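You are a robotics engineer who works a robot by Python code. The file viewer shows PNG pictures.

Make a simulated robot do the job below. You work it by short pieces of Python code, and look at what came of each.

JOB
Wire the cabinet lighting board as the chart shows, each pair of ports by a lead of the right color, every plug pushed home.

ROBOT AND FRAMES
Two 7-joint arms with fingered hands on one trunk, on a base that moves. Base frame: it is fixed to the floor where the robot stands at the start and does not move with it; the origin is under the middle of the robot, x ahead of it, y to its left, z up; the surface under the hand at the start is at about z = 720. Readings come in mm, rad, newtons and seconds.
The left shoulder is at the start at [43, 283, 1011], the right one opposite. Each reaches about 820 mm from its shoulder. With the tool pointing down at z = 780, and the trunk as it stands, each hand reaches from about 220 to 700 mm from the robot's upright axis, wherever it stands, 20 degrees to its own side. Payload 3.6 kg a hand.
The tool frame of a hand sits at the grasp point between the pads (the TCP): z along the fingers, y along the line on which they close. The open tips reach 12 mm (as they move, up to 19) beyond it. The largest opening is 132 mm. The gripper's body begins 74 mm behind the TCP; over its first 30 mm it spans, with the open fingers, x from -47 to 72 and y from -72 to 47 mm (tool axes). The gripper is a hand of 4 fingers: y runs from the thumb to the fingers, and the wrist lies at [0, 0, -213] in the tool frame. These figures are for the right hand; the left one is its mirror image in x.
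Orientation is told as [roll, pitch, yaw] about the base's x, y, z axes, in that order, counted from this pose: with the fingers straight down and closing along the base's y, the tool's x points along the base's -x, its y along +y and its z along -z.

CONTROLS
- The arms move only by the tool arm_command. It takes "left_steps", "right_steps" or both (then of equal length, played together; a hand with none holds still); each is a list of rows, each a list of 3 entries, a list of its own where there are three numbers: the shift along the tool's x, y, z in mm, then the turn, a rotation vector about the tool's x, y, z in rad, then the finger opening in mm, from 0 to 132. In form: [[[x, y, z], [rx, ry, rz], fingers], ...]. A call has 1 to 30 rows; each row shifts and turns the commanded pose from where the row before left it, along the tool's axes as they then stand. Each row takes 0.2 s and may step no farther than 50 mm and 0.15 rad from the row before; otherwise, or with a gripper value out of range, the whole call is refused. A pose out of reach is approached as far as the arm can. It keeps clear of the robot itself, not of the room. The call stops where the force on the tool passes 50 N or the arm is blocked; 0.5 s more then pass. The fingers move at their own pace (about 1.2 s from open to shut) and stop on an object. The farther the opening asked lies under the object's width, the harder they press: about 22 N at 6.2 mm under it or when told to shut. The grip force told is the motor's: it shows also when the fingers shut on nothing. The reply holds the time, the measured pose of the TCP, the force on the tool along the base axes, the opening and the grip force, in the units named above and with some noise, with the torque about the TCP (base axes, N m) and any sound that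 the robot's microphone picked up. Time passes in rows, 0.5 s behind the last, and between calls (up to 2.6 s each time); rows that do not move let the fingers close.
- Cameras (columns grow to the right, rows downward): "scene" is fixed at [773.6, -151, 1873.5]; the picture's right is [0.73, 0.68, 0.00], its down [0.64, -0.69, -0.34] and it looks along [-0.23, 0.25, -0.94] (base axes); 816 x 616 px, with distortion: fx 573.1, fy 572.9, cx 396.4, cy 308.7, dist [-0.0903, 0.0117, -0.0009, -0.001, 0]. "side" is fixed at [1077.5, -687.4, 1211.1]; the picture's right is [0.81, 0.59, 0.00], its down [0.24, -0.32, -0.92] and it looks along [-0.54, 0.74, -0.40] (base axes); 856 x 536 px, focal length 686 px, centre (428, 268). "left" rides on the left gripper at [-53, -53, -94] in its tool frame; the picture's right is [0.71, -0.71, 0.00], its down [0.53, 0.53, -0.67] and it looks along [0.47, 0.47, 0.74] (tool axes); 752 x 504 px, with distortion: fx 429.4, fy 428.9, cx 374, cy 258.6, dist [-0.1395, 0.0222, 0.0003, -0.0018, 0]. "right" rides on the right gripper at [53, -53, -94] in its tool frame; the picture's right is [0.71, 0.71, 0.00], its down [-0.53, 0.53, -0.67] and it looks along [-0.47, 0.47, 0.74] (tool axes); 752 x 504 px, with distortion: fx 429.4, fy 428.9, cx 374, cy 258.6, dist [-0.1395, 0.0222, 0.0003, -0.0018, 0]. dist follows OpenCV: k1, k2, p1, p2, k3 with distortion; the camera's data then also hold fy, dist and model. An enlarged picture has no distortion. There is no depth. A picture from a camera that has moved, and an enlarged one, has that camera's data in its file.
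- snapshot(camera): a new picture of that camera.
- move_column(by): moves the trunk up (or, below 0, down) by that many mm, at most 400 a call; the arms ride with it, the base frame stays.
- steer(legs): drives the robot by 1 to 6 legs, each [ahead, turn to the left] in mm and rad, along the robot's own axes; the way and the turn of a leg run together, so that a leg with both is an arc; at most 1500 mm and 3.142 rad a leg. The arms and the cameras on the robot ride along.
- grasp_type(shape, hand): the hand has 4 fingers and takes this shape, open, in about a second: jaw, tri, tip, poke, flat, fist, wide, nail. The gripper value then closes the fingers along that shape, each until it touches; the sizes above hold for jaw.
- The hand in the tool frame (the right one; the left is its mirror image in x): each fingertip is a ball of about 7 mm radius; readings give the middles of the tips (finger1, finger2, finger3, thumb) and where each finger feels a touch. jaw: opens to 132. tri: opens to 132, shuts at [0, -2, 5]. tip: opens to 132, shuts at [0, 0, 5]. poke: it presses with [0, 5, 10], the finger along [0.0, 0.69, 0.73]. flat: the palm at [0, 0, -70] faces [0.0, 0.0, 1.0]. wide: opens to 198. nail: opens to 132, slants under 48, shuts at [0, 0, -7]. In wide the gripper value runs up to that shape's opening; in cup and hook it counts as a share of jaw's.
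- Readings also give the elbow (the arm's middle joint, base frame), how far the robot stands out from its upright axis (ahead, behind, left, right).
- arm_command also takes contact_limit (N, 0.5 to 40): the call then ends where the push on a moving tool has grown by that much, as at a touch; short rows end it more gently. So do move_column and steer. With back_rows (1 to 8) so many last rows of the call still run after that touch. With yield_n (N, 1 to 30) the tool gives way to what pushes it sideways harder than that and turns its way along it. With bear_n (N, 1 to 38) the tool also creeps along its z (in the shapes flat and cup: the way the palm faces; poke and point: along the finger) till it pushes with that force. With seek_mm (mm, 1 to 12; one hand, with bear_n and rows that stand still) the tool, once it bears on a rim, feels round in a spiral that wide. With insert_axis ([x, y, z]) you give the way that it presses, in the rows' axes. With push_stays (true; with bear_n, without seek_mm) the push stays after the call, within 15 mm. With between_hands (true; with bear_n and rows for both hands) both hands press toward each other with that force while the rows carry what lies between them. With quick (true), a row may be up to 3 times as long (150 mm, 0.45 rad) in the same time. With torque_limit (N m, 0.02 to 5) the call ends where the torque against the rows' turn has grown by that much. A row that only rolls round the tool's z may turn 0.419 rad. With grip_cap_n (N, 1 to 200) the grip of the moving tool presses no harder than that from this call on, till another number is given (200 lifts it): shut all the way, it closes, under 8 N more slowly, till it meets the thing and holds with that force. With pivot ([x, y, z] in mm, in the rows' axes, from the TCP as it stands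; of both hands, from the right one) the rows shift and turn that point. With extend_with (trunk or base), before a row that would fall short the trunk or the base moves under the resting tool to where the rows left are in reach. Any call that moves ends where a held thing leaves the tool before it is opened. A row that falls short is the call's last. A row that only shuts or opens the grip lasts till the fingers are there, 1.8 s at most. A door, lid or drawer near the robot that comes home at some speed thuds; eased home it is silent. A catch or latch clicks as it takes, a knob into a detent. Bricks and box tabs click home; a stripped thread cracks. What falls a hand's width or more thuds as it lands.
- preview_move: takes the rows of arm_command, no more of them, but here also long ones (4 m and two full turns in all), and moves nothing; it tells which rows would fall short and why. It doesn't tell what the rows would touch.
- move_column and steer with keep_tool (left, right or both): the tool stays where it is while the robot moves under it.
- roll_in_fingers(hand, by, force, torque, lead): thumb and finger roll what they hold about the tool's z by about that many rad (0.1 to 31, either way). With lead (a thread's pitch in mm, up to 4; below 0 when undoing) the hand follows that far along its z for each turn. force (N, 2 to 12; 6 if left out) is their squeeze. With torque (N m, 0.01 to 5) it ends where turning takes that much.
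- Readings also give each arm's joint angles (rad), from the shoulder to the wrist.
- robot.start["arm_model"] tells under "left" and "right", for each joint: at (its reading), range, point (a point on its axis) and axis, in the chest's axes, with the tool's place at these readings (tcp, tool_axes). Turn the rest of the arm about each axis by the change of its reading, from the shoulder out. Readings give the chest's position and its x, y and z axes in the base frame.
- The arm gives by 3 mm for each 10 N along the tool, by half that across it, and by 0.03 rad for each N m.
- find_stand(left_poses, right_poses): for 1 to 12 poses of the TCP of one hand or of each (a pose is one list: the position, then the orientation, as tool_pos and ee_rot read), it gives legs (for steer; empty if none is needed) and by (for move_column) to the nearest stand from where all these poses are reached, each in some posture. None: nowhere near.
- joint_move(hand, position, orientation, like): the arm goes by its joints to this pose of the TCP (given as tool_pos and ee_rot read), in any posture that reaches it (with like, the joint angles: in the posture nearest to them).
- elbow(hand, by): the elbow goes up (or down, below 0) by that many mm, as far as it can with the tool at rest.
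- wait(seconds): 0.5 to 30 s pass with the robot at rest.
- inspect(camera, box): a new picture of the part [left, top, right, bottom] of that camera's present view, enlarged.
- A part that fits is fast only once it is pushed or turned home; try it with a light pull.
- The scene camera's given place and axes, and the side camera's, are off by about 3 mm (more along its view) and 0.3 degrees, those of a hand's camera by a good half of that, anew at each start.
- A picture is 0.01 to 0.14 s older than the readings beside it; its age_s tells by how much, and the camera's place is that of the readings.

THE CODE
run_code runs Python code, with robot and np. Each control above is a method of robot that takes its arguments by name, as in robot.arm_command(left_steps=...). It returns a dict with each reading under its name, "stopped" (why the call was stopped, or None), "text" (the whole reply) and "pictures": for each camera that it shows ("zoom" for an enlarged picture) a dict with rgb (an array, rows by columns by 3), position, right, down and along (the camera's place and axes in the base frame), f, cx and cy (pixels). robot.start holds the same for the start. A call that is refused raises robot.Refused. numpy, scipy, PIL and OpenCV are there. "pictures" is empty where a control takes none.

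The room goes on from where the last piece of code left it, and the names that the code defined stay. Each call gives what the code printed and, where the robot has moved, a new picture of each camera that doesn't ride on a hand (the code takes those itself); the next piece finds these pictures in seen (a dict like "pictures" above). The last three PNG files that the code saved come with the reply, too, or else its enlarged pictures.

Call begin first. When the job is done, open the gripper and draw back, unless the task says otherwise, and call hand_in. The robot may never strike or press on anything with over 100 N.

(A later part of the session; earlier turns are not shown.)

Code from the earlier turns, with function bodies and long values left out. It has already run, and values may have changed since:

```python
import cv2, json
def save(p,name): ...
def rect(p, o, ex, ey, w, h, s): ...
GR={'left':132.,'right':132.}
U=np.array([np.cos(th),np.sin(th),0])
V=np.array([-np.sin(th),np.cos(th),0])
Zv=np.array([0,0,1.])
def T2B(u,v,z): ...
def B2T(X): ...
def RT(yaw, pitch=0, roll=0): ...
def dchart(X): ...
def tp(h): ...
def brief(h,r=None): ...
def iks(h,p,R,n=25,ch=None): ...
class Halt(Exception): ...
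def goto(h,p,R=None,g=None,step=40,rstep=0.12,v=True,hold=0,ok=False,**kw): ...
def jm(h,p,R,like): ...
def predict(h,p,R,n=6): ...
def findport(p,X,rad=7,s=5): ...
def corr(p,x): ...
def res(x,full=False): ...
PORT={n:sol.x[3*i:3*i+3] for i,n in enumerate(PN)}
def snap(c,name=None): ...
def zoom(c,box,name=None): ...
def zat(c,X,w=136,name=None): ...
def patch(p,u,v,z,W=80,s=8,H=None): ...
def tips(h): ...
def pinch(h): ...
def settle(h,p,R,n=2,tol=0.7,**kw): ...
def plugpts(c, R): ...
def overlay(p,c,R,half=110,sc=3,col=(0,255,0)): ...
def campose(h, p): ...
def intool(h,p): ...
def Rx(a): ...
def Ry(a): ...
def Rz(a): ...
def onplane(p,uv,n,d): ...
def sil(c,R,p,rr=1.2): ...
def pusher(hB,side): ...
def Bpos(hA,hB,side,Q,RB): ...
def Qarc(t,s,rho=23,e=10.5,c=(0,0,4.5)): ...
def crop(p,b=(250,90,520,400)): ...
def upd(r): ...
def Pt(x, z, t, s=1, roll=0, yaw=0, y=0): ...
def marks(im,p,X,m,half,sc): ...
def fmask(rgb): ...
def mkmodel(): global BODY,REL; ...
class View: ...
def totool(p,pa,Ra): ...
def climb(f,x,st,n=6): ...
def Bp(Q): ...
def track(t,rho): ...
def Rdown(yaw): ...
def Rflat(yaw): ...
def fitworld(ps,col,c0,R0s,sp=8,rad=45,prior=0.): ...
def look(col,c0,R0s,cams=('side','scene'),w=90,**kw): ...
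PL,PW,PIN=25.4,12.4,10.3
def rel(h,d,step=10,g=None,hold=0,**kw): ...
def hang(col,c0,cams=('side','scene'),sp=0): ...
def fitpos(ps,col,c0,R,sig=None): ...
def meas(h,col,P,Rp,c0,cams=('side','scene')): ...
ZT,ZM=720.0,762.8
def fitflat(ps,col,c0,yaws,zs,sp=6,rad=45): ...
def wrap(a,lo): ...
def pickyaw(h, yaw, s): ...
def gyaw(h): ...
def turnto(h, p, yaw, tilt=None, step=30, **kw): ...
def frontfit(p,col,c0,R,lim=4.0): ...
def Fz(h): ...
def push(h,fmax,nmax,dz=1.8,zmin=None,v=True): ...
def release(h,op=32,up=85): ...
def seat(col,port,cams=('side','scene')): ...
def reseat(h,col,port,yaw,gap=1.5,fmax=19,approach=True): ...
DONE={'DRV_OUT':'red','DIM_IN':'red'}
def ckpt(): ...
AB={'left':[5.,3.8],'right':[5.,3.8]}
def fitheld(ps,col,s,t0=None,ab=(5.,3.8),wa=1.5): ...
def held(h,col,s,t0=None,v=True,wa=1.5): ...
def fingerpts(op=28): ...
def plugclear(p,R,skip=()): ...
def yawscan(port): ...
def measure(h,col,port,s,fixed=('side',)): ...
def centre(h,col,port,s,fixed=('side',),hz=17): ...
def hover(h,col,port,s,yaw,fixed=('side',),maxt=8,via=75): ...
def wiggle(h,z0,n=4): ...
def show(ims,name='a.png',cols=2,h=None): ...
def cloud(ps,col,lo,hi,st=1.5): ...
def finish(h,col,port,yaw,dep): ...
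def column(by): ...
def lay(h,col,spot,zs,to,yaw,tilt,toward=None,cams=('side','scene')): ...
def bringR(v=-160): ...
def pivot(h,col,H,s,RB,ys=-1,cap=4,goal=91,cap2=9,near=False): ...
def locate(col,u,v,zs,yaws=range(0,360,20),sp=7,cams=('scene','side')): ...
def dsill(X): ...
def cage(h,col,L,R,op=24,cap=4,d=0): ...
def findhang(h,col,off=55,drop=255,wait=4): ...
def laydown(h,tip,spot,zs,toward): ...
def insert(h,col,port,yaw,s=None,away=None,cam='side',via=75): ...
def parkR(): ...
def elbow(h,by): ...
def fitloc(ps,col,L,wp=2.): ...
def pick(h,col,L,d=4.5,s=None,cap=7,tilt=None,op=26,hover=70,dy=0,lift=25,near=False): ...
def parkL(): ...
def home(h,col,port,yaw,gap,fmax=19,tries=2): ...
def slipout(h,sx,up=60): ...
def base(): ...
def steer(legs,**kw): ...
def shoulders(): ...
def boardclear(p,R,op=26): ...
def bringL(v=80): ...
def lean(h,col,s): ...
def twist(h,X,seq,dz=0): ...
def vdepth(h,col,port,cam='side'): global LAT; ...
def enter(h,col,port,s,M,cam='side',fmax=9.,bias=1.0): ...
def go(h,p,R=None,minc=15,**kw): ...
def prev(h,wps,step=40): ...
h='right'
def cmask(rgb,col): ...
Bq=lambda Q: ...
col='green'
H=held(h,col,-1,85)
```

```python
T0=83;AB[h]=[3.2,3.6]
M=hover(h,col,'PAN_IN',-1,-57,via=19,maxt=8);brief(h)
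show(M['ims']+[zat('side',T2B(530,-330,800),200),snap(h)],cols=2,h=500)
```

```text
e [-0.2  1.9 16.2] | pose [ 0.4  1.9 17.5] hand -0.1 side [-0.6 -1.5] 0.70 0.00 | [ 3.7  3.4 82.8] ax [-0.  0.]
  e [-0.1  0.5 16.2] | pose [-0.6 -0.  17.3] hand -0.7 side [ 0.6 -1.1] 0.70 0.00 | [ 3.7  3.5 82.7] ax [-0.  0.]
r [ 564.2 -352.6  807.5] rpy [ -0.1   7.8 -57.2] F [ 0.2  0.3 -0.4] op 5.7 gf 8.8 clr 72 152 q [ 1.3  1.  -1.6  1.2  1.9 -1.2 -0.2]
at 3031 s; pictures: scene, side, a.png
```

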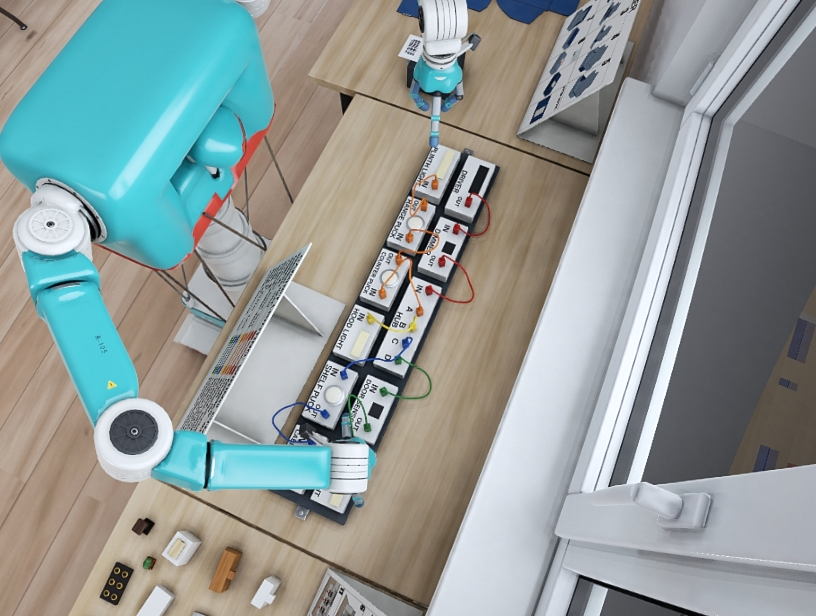

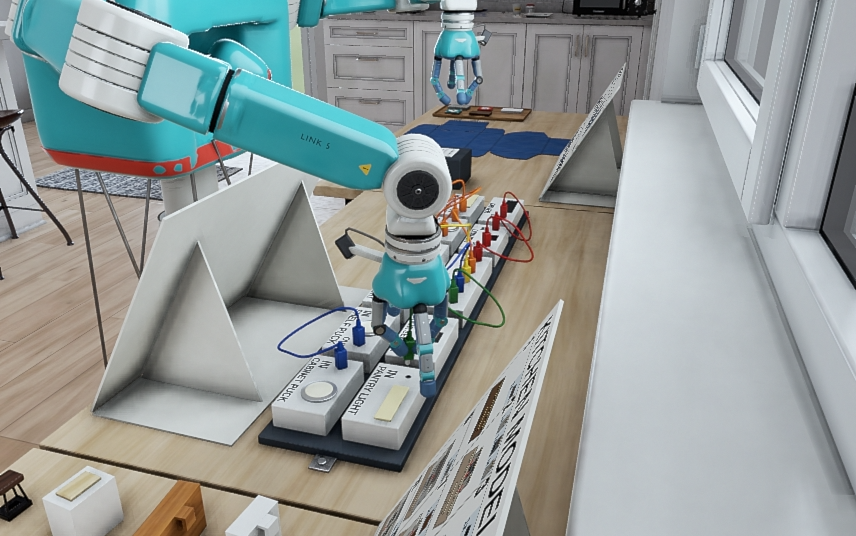

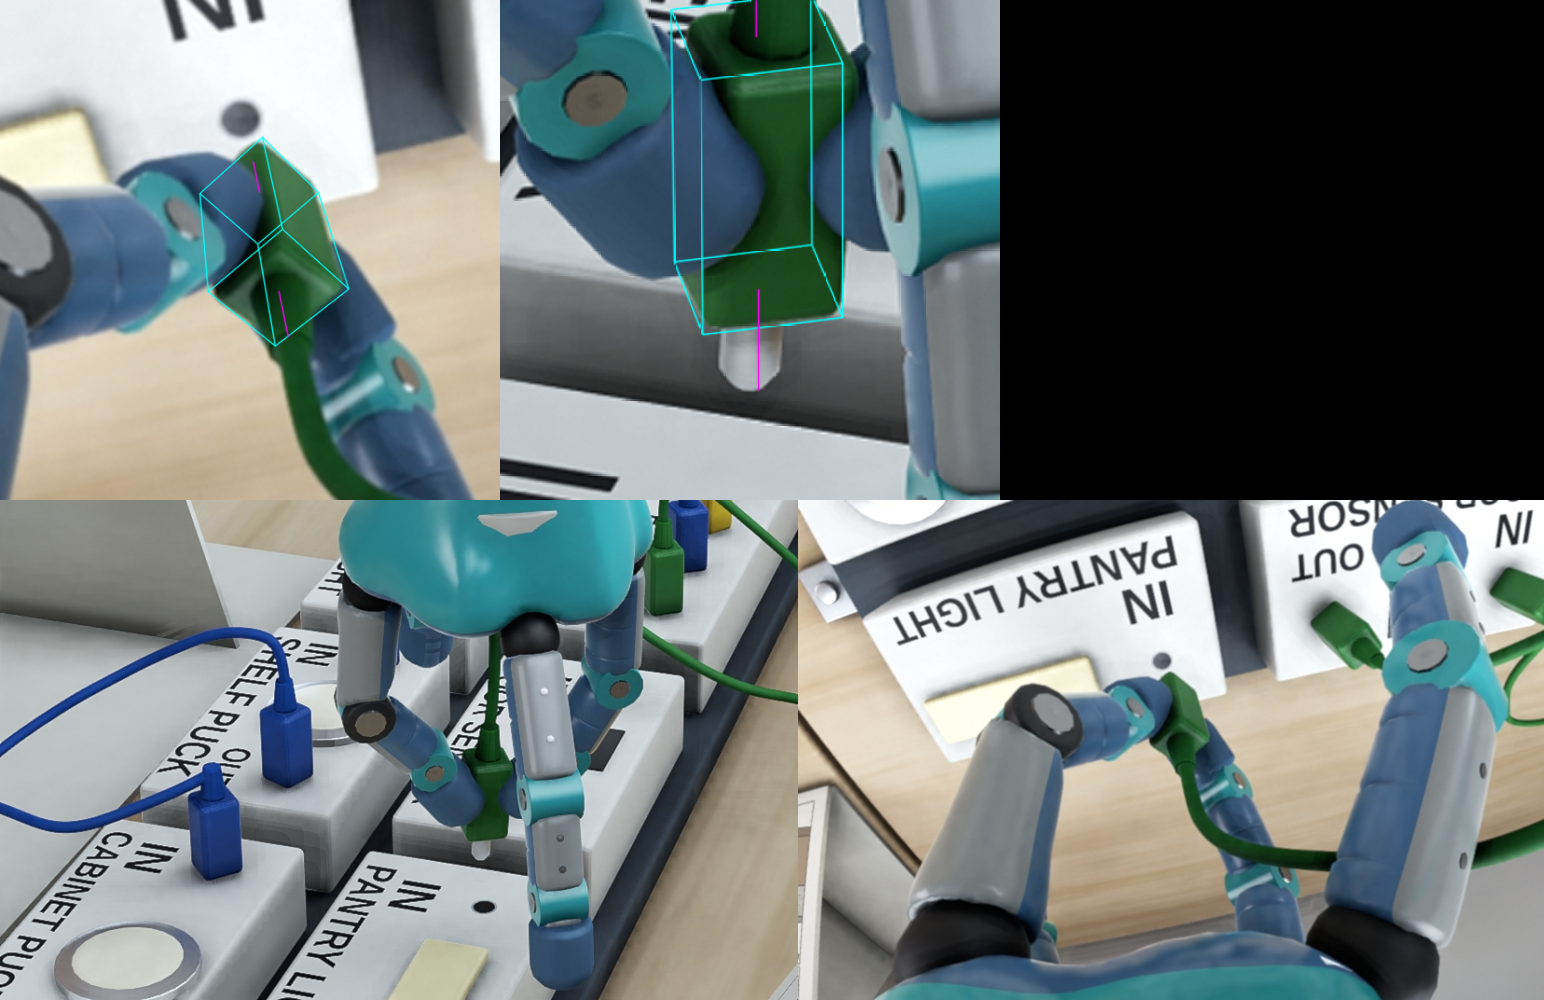

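```python
dep,ims=enter(h,col,'PAN_IN',-1,M,zlow=17);brief(h)
show(ims[-2:]+[zat('side',T2B(530,-330,800),200),snap(h)],cols=2,h=500)
```

```text
['F3.5 d3.0 lean-1.5 lat1.3', 'F4.0 d3.8 lean-2.3 lat1.3', 'F4.6 d3.9 lean-1.5 lat1.2', 'F7.2 d5.0 lean-0.8 lat1.1']
r [ 565.2 -354.2  785.8] rpy [  0.2   7.3 -57. ] F [3.4 1.1 7.2] op 5.7 gf 17.3 clr 57 151 q [ 1.3  1.  -1.6  1.2  1.8 -1.2 -0.2]
at 3041 s; pictures: scene, side, a.png
```

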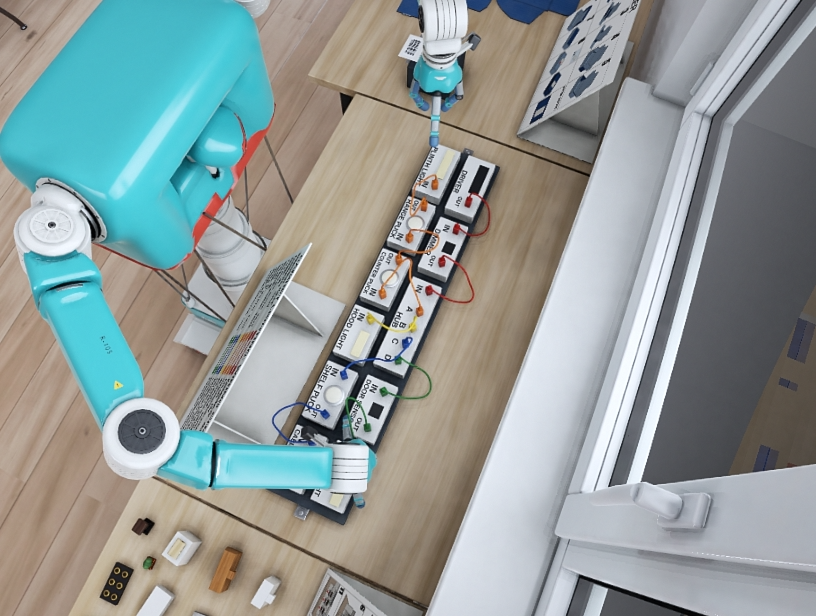

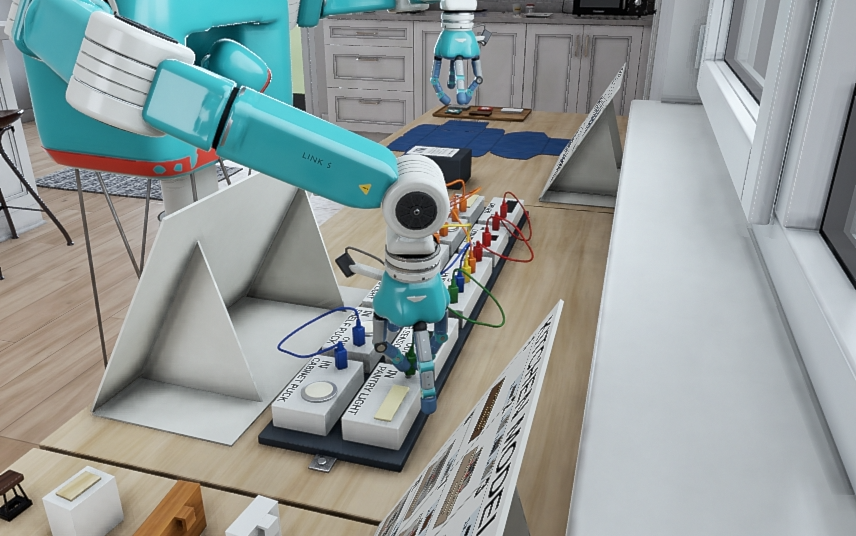

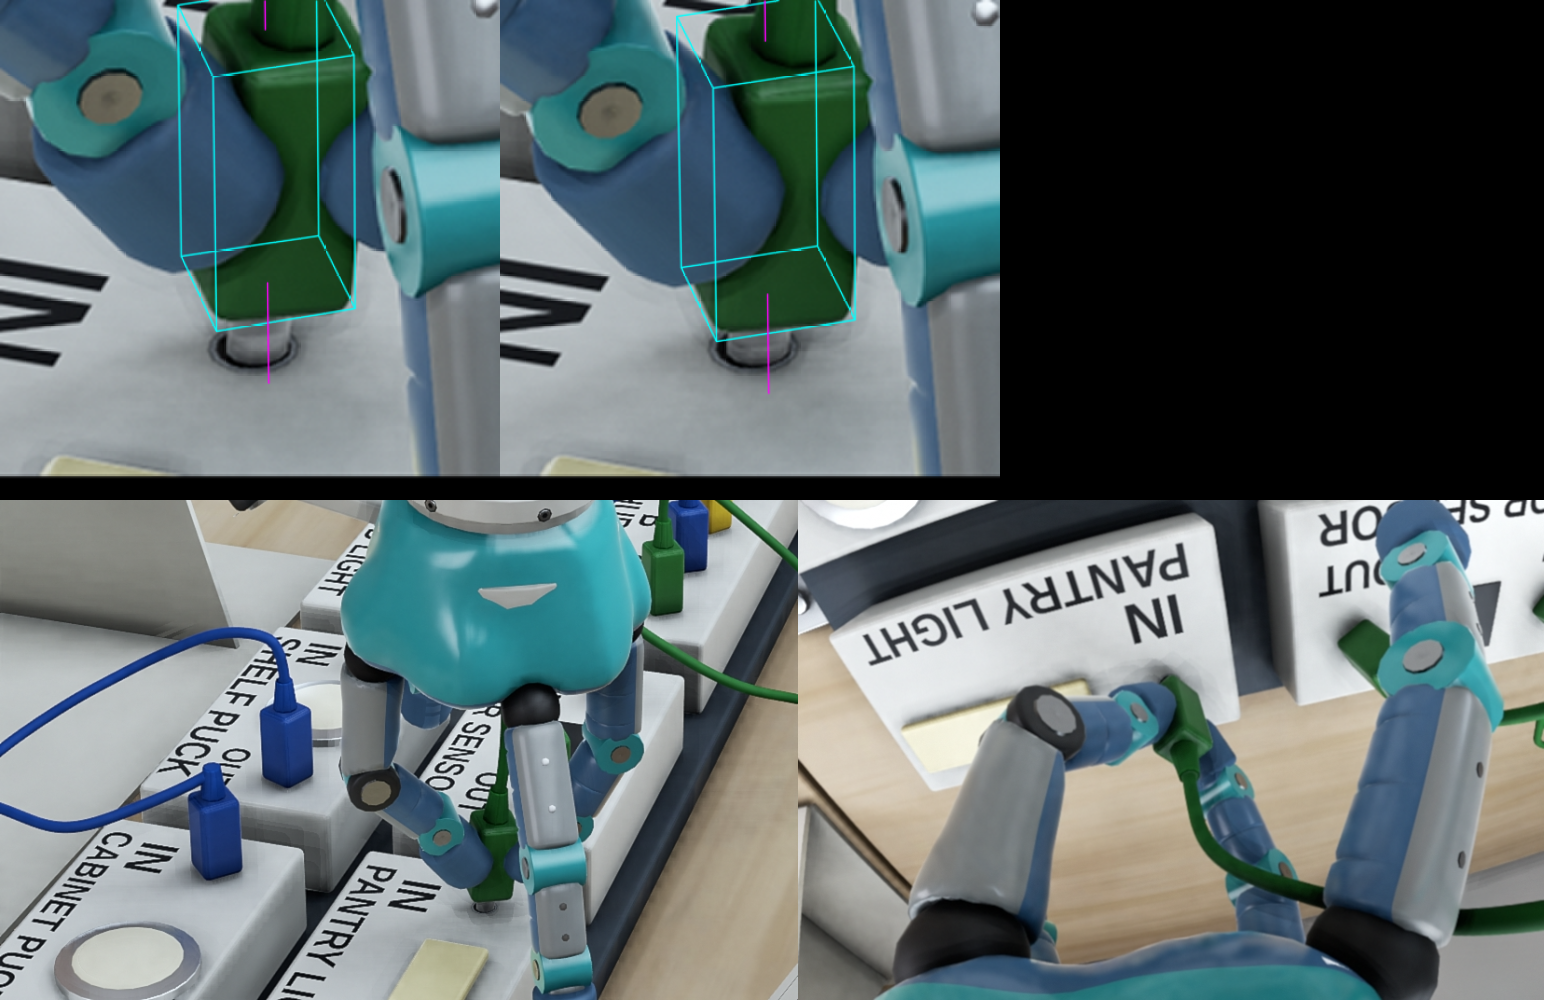

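```python
T0=None
release(h,op=24,up=3)
z=zat('side',PORT['PAN_IN']+[0,0,12],90);d2,ok,im=vdepth(h,col,'PAN_IN');print(d2,ok,LAT[1])
if not(ok and d2>3): show([z,snap(h)]);raise Halt('check')
home(h,col,'PAN_IN',-58,max(0,PIN-dep))
a=[zat('side',T2B(540,-330,800),200),snap(h)]
r=rel(h,[0,0,45],step=4,contact_limit=2.5);brief(h)
show(a+[zat('side',T2B(540,-330,810),200),snap(h)],cols=2,h=500)
```

```text
5.021408032808104 True 0.4931747783743515
  regrip [ 0.9 -0.9 27. ] [-0.1 -0.2  5. ] [-0.6 -1.  -0.2]
  push 26.7/1.0 28.2/5.6 27.9/8.0 26.4/9.5 25.9/13.3 26.3/13.2 25.8/15.9 23.4/17.6 24.2/21.2 F [-3.1 -0.5 21.2] T [-0.07, 0.03, -0.02]
  again; gap about 4.1
  regrip [ 0.7 -0.9 26.3] [0.2 0.7 4.9] [-1.4 -0.4  0.2]
  push 25.5/3.4 25.2/4.1 25.4/9.0 25.1/10.5 25.5/11.8 20.8/10.2 20.1/13.2 19.8/15.2 18.2/16.9 19.2/20.0 F [-3.7 -0.9 20. ] T [0.01, -0.01, -0.04]
r [ 561.2 -350.6  830. ] rpy [  0.   -0.1 -58.1] F [0.6 0.6 0.4] op 26.8 gf 0.0 clr 83 168 q [ 1.3  1.  -1.6  1.4  1.7 -1.2  0. ]
at 3084 s; pictures: scene, side, a.png
```

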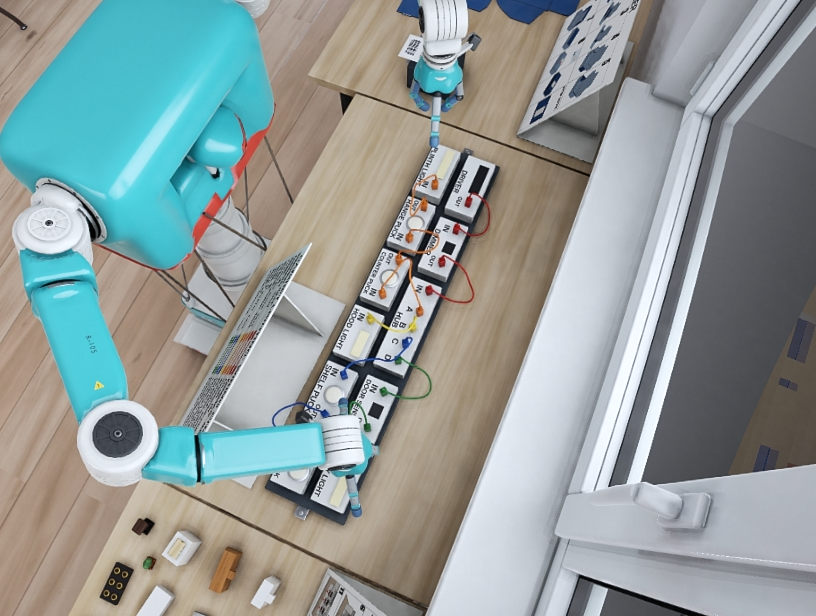

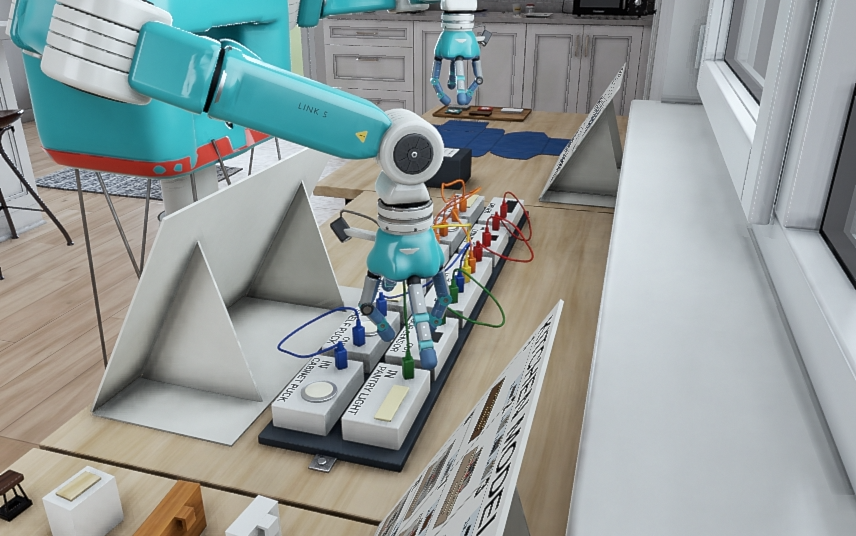

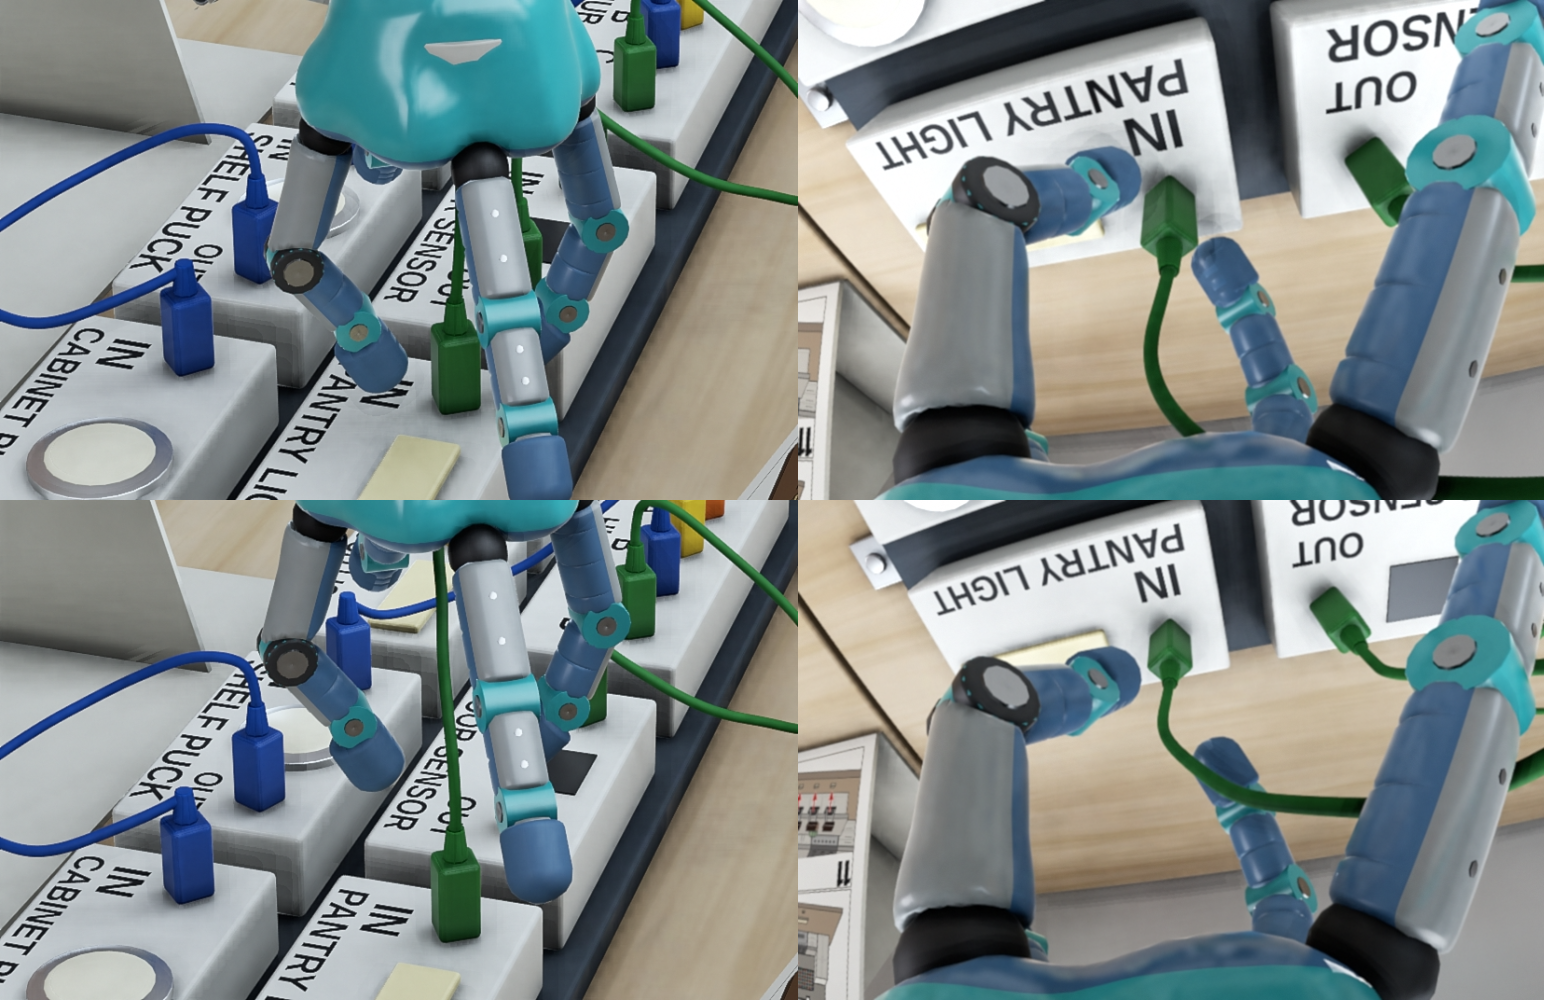

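```python
r=rel(h,[0,0,110],step=5,contact_limit=2.5);assert not r['stopped']
go(h,T2B(520,-420,1050),RT(-70),v=False);go(h,T2B(430,-500,1130),RT(-90))
go('left',T2B(400,420,1050),None)
ims=[];res={}
for n in PORT:
    x,im=seat(DONE[n],n);res[n]=x[0];i=im[0].copy();cv2.putText(i,n,(8,40),0,1.2,(255,255,0),3);ims.append(i)
show(ims,cols=5,h=360)
```

```text
r [ 427.6 -501.3 1129. ] rpy [  0.   -0.1 -90.5] F [ 0.   0.1 -0.2] op 26.8 gf 0.1 clr 148 362 q [ 1.7  1.7 -1.3  1.6  1.9 -1.8  0.3]  
l [ 402.   419.2 1049.4] rpy [  0.2   0.2 110. ] F [0.6 0.1 0.4] op 19.2 gf 0.1 clr 418 351 q [ 1.1  1.7 -0.8  2.  -1.3  1.7  1. ]  
DRV_OUT red gap -0.1 yaw 4 score 700
DIM_IN red gap 0.1 yaw 3 score 688
DIM_OUT red gap -0.3 yaw 38 score 720
HUB_IN red gap 0.3 yaw 40 score 605
HUB_A orange gap 0.4 yaw 42 score 422
HUB_B yellow gap 0.3 yaw 57 score 397
HUB_C blue gap 0.1 yaw 34 score 469
HUB_D green gap 0.2 yaw 35 score 599
DOOR_IN green gap 0.1 yaw 53 score 675
DOOR_OUT green gap 0.2 yaw 32 score 621
PAN_IN green gap -0.0 yaw 32 score 622
PLI_IN orange gap 0.2 yaw 37 score 723
RNG_OUT orange gap 0.1 yaw 11 score 694
RNG_IN orange gap 0.6 yaw 65 score 564
CNT_OUT orange gap -0.2 yaw 41 score 669
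CNT_IN orange gap 0.3 yaw 48 score 686
HOOD_IN yellow gap 0.2 yaw 59 score 685
SHF_IN blue gap 0.2 yaw 43 score 641
SHF_OUT blue gap -0.0 yaw 67 score 684
CAB_IN blue gap 0.1 yaw 46 score 656
at 3092 s; pictures: scene, side, a.png
```

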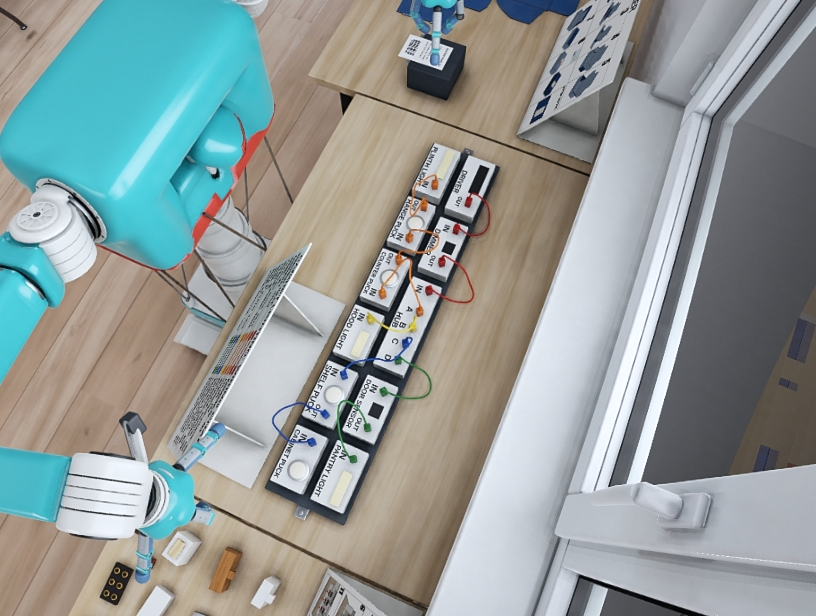

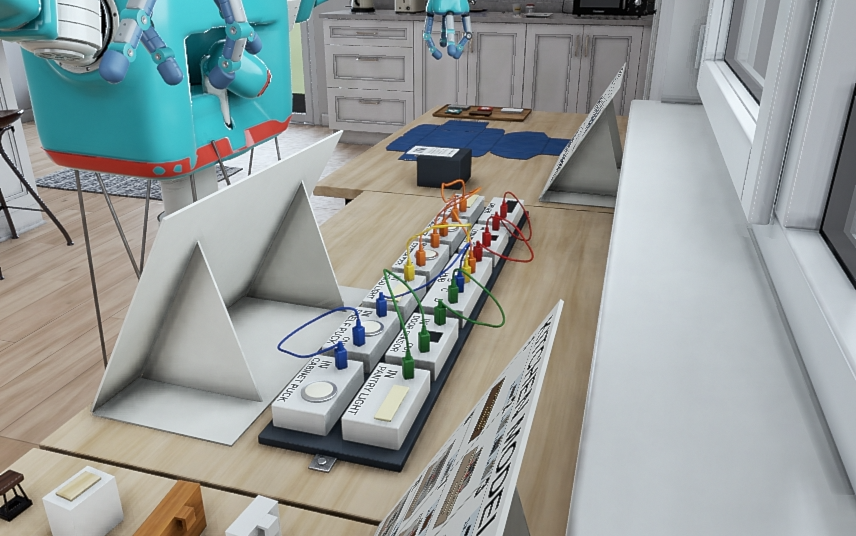

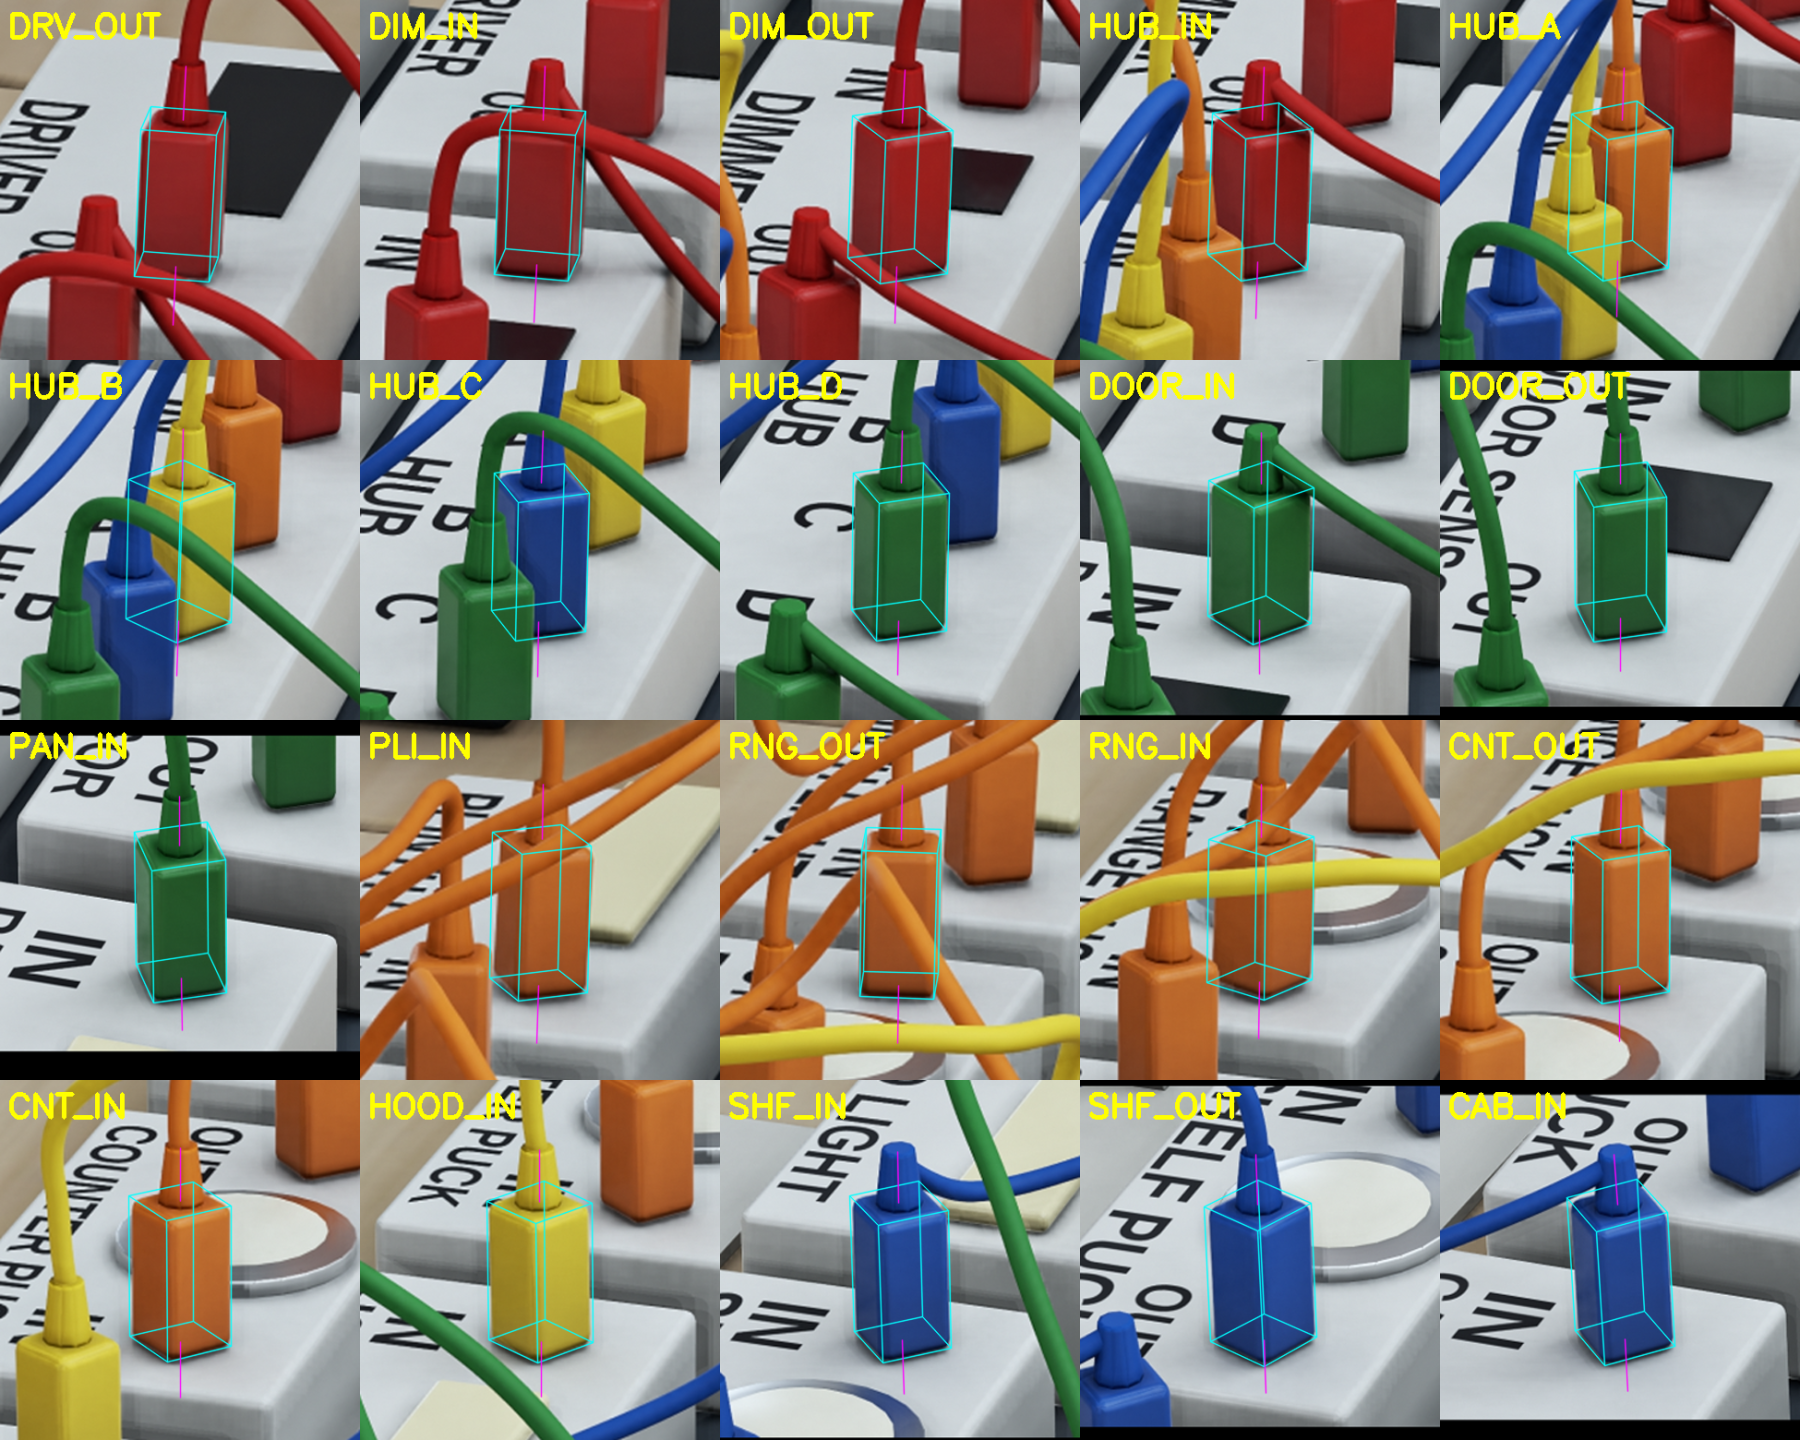

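```python
ims=[]
for n,y in(('RNG_IN',65),('CNT_IN',48),('HOOD_IN',59),('CNT_OUT',41),('HUB_A',42),('SHF_OUT',67)):
    P=PORT[n];acc=[]
    for k in range(3):
        z=zat('side',P+[0,0,15],60);d=P-z['position'];d/=np.linalg.norm(d);r_=np.cross(d,Zv);r_/=np.linalg.norm(r_)
        acc.append(rect(z,P-r_*15+Zv*42,r_,-Zv,30,52,12).astype(float))
    i=np.mean(acc,0).astype(np.uint8).copy()
    for zz in(0,26,36): cv2.line(i,(0,int((42-zz)*12)),(40,int((42-zz)*12)),(0,255,255),1);cv2.line(i,(320,int((42-zz)*12)),(360,int((42-zz)*12)),(0,255,255),1)
    cv2.putText(i,n,(8,30),0,0.9,(255,0,255),2);ims.append(i)
show(ims,cols=6)
z=zat('scene',T2B(330,-270,880),260);save(z,'b.png')
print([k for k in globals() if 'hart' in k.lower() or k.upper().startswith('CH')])
import os;print(sorted(f for f in os.listdir('.') if f.endswith('.png'))[:40])
```

```text
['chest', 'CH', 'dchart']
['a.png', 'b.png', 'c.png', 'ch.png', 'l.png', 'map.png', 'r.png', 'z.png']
at 3092 s; pictures: a.png, b.png
```

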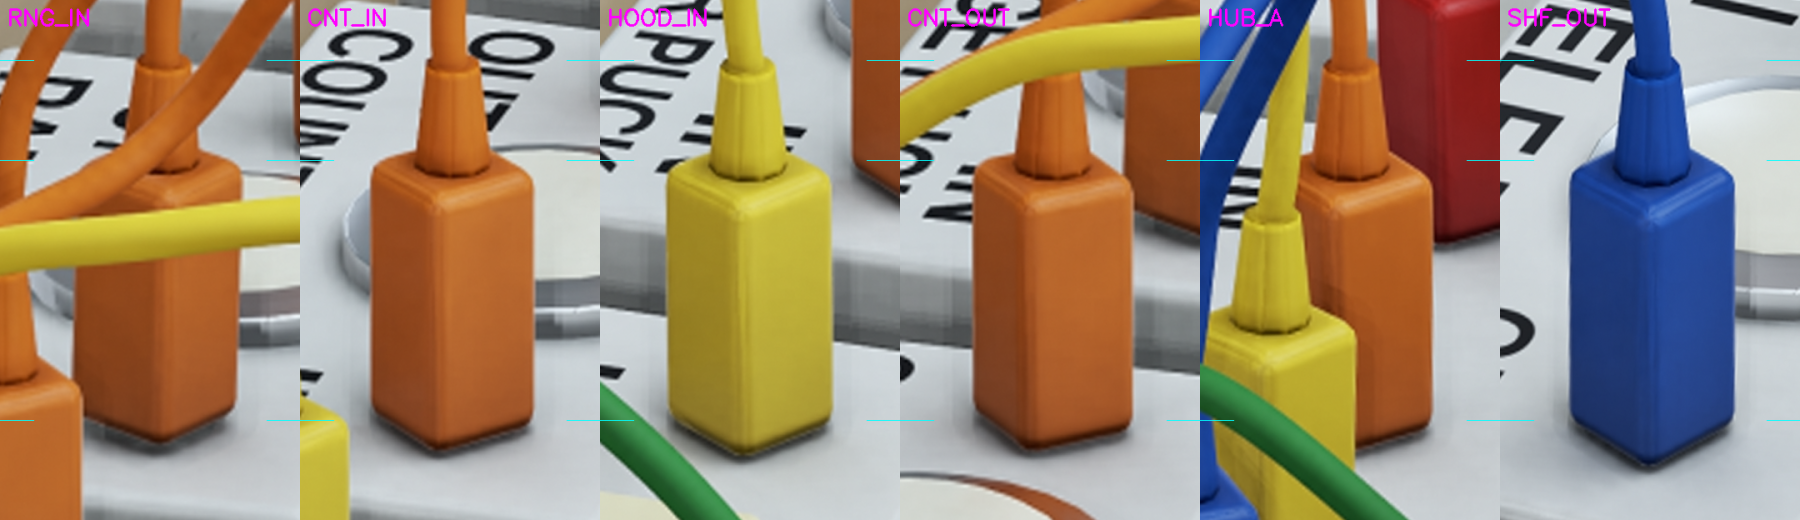

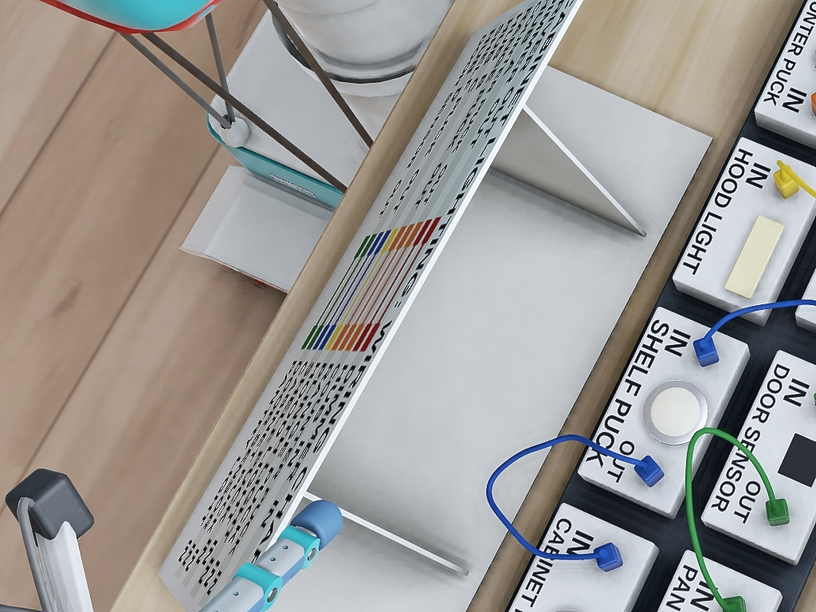

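```python
ims=[]
for n,y in(('RNG_OUT',11),('RNG_IN',65),('CNT_OUT',41),('CNT_IN',48)):
    P=B2T(PORT[n]);z=zat('scene',PORT[n]+[0,0,15],80)
    i=rect(z,T2B(P[0]+15,P[1]+15,ZM+25),-V,-U,30,30,15).copy()
    R=Rz(y)[:2,:2];c=np.array([R@np.array(k)*PW/2 for k in((1,1),(1,-1),(-1,-1),(-1,1))])
    cv2.polylines(i,[np.int32(np.c_[15-c[:,1],15-c[:,0]]*15)],True,(0,255,255),1);cv2.putText(i,n,(8,30),0,0.9,(255,0,255),2);ims.append(i)
show(ims,cols=4)
show([patch(zat('scene',T2B(490,130,790),220),490,130,ZM+35,W=300,s=3,H=240),zat('side',T2B(490,130,810),140)],name='b.png',h=700)
yawscan('RNG_IN')
```

```text
RNG_IN -90:-13 -80:-1 -70:7 -60:16 -50:16 -40:18 -30:3 -20:-11 -10:-7 0:0 10:2 20:7 30:-4 40:-4 50:10 60:16 70:6 80:-1
at 3092 s; pictures: a.png, b.png
```

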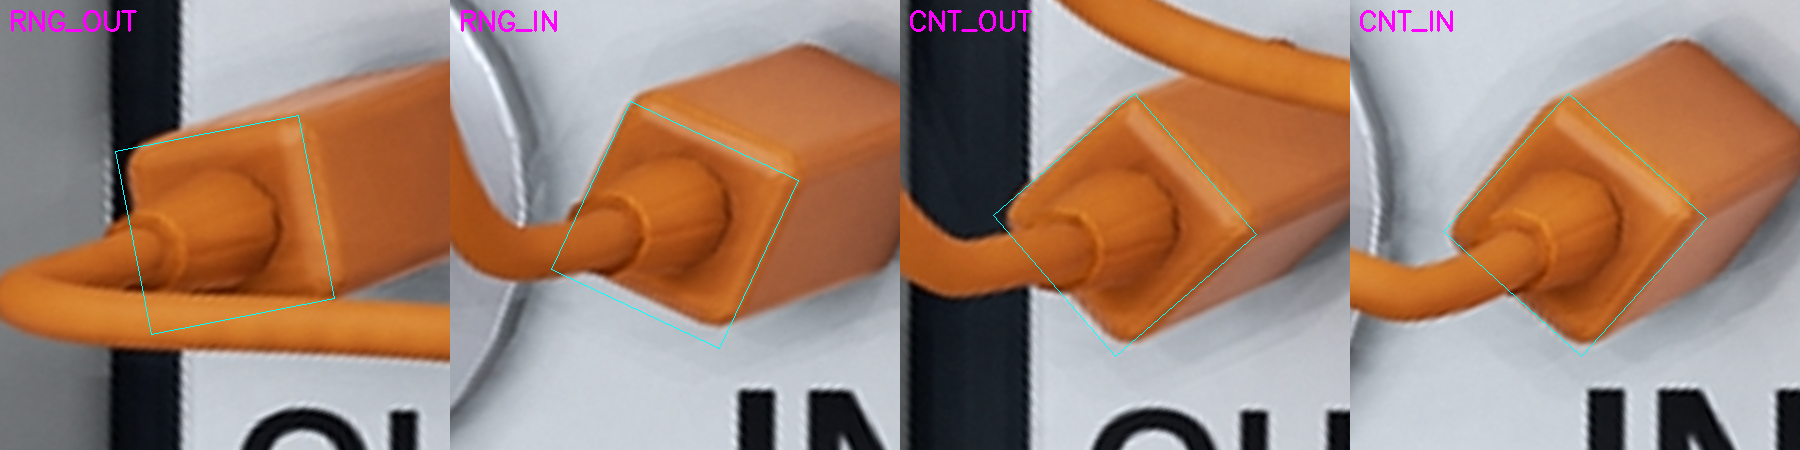

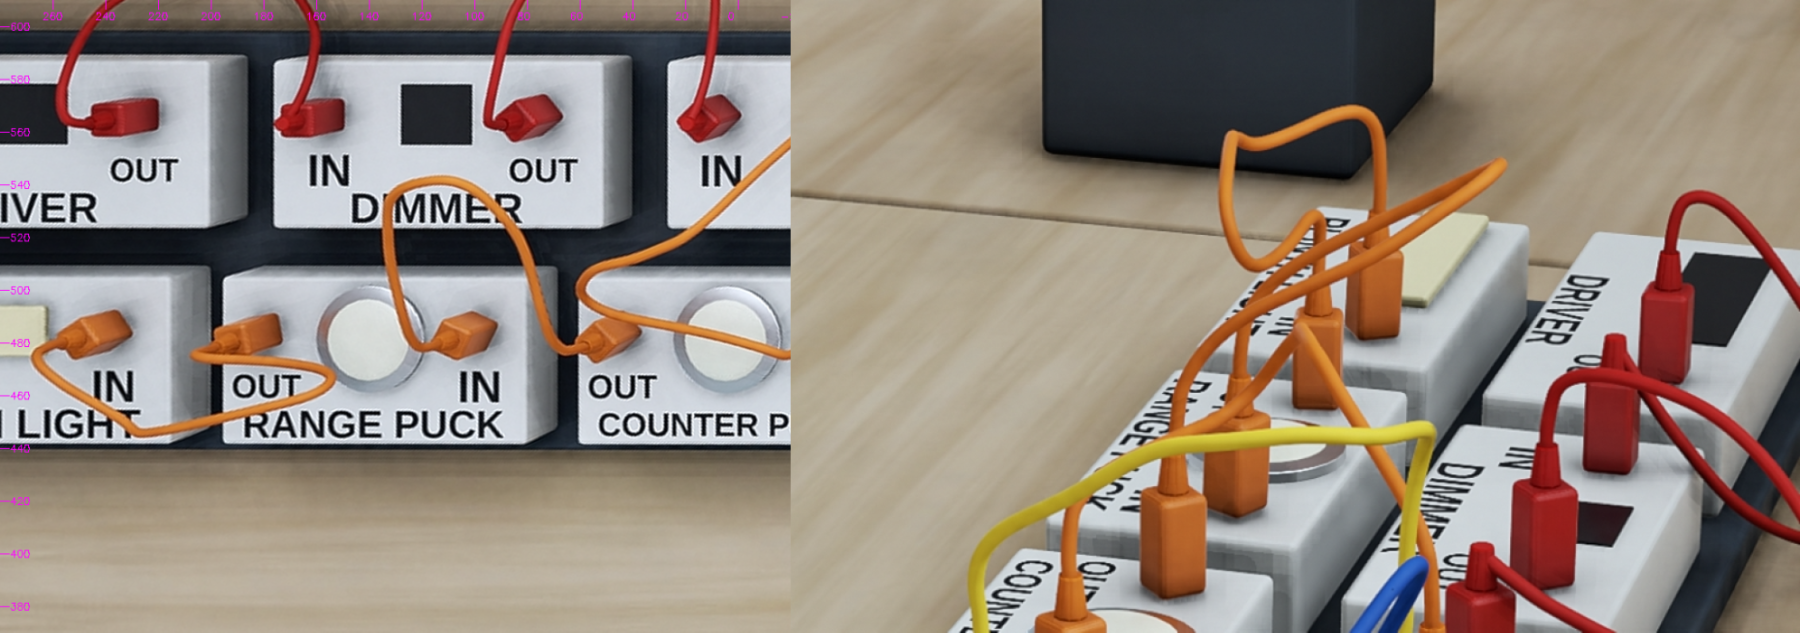

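View ch.png

```text
The path ch.png is not an absolute path, it should start with `/`. Maybe you meant /ch.png?
```

```python
h='left';col='orange';P=PORT['RNG_IN'];print(B2T(P));GR[h]=26
turnto(h,P+[0,0,150],61)
go(h,P+[0,0,75],RT(61),step=8,contact_limit=2.5,v=False)
a=[zat('side',P+[0,0,50],140),snap(h)]
go(h,P+[0,0,32],RT(61),step=5,contact_limit=2.5,hold=1)
show(a+[zat('side',P+[0,0,50],140),snap(h)],h=500)
```

```text
[478.5 114.3 762.8]
l [478.6 114.2 795.2] rpy [ 0.1  0.1 61.1] F [-0.3  0.4  0.5] op 25.1 gf 0.1 clr 157 193 q [ 1.2  0.6 -1.3  1.6 -1.9  1.5  0.8]
at 3101 s; pictures: scene, side, a.png
```

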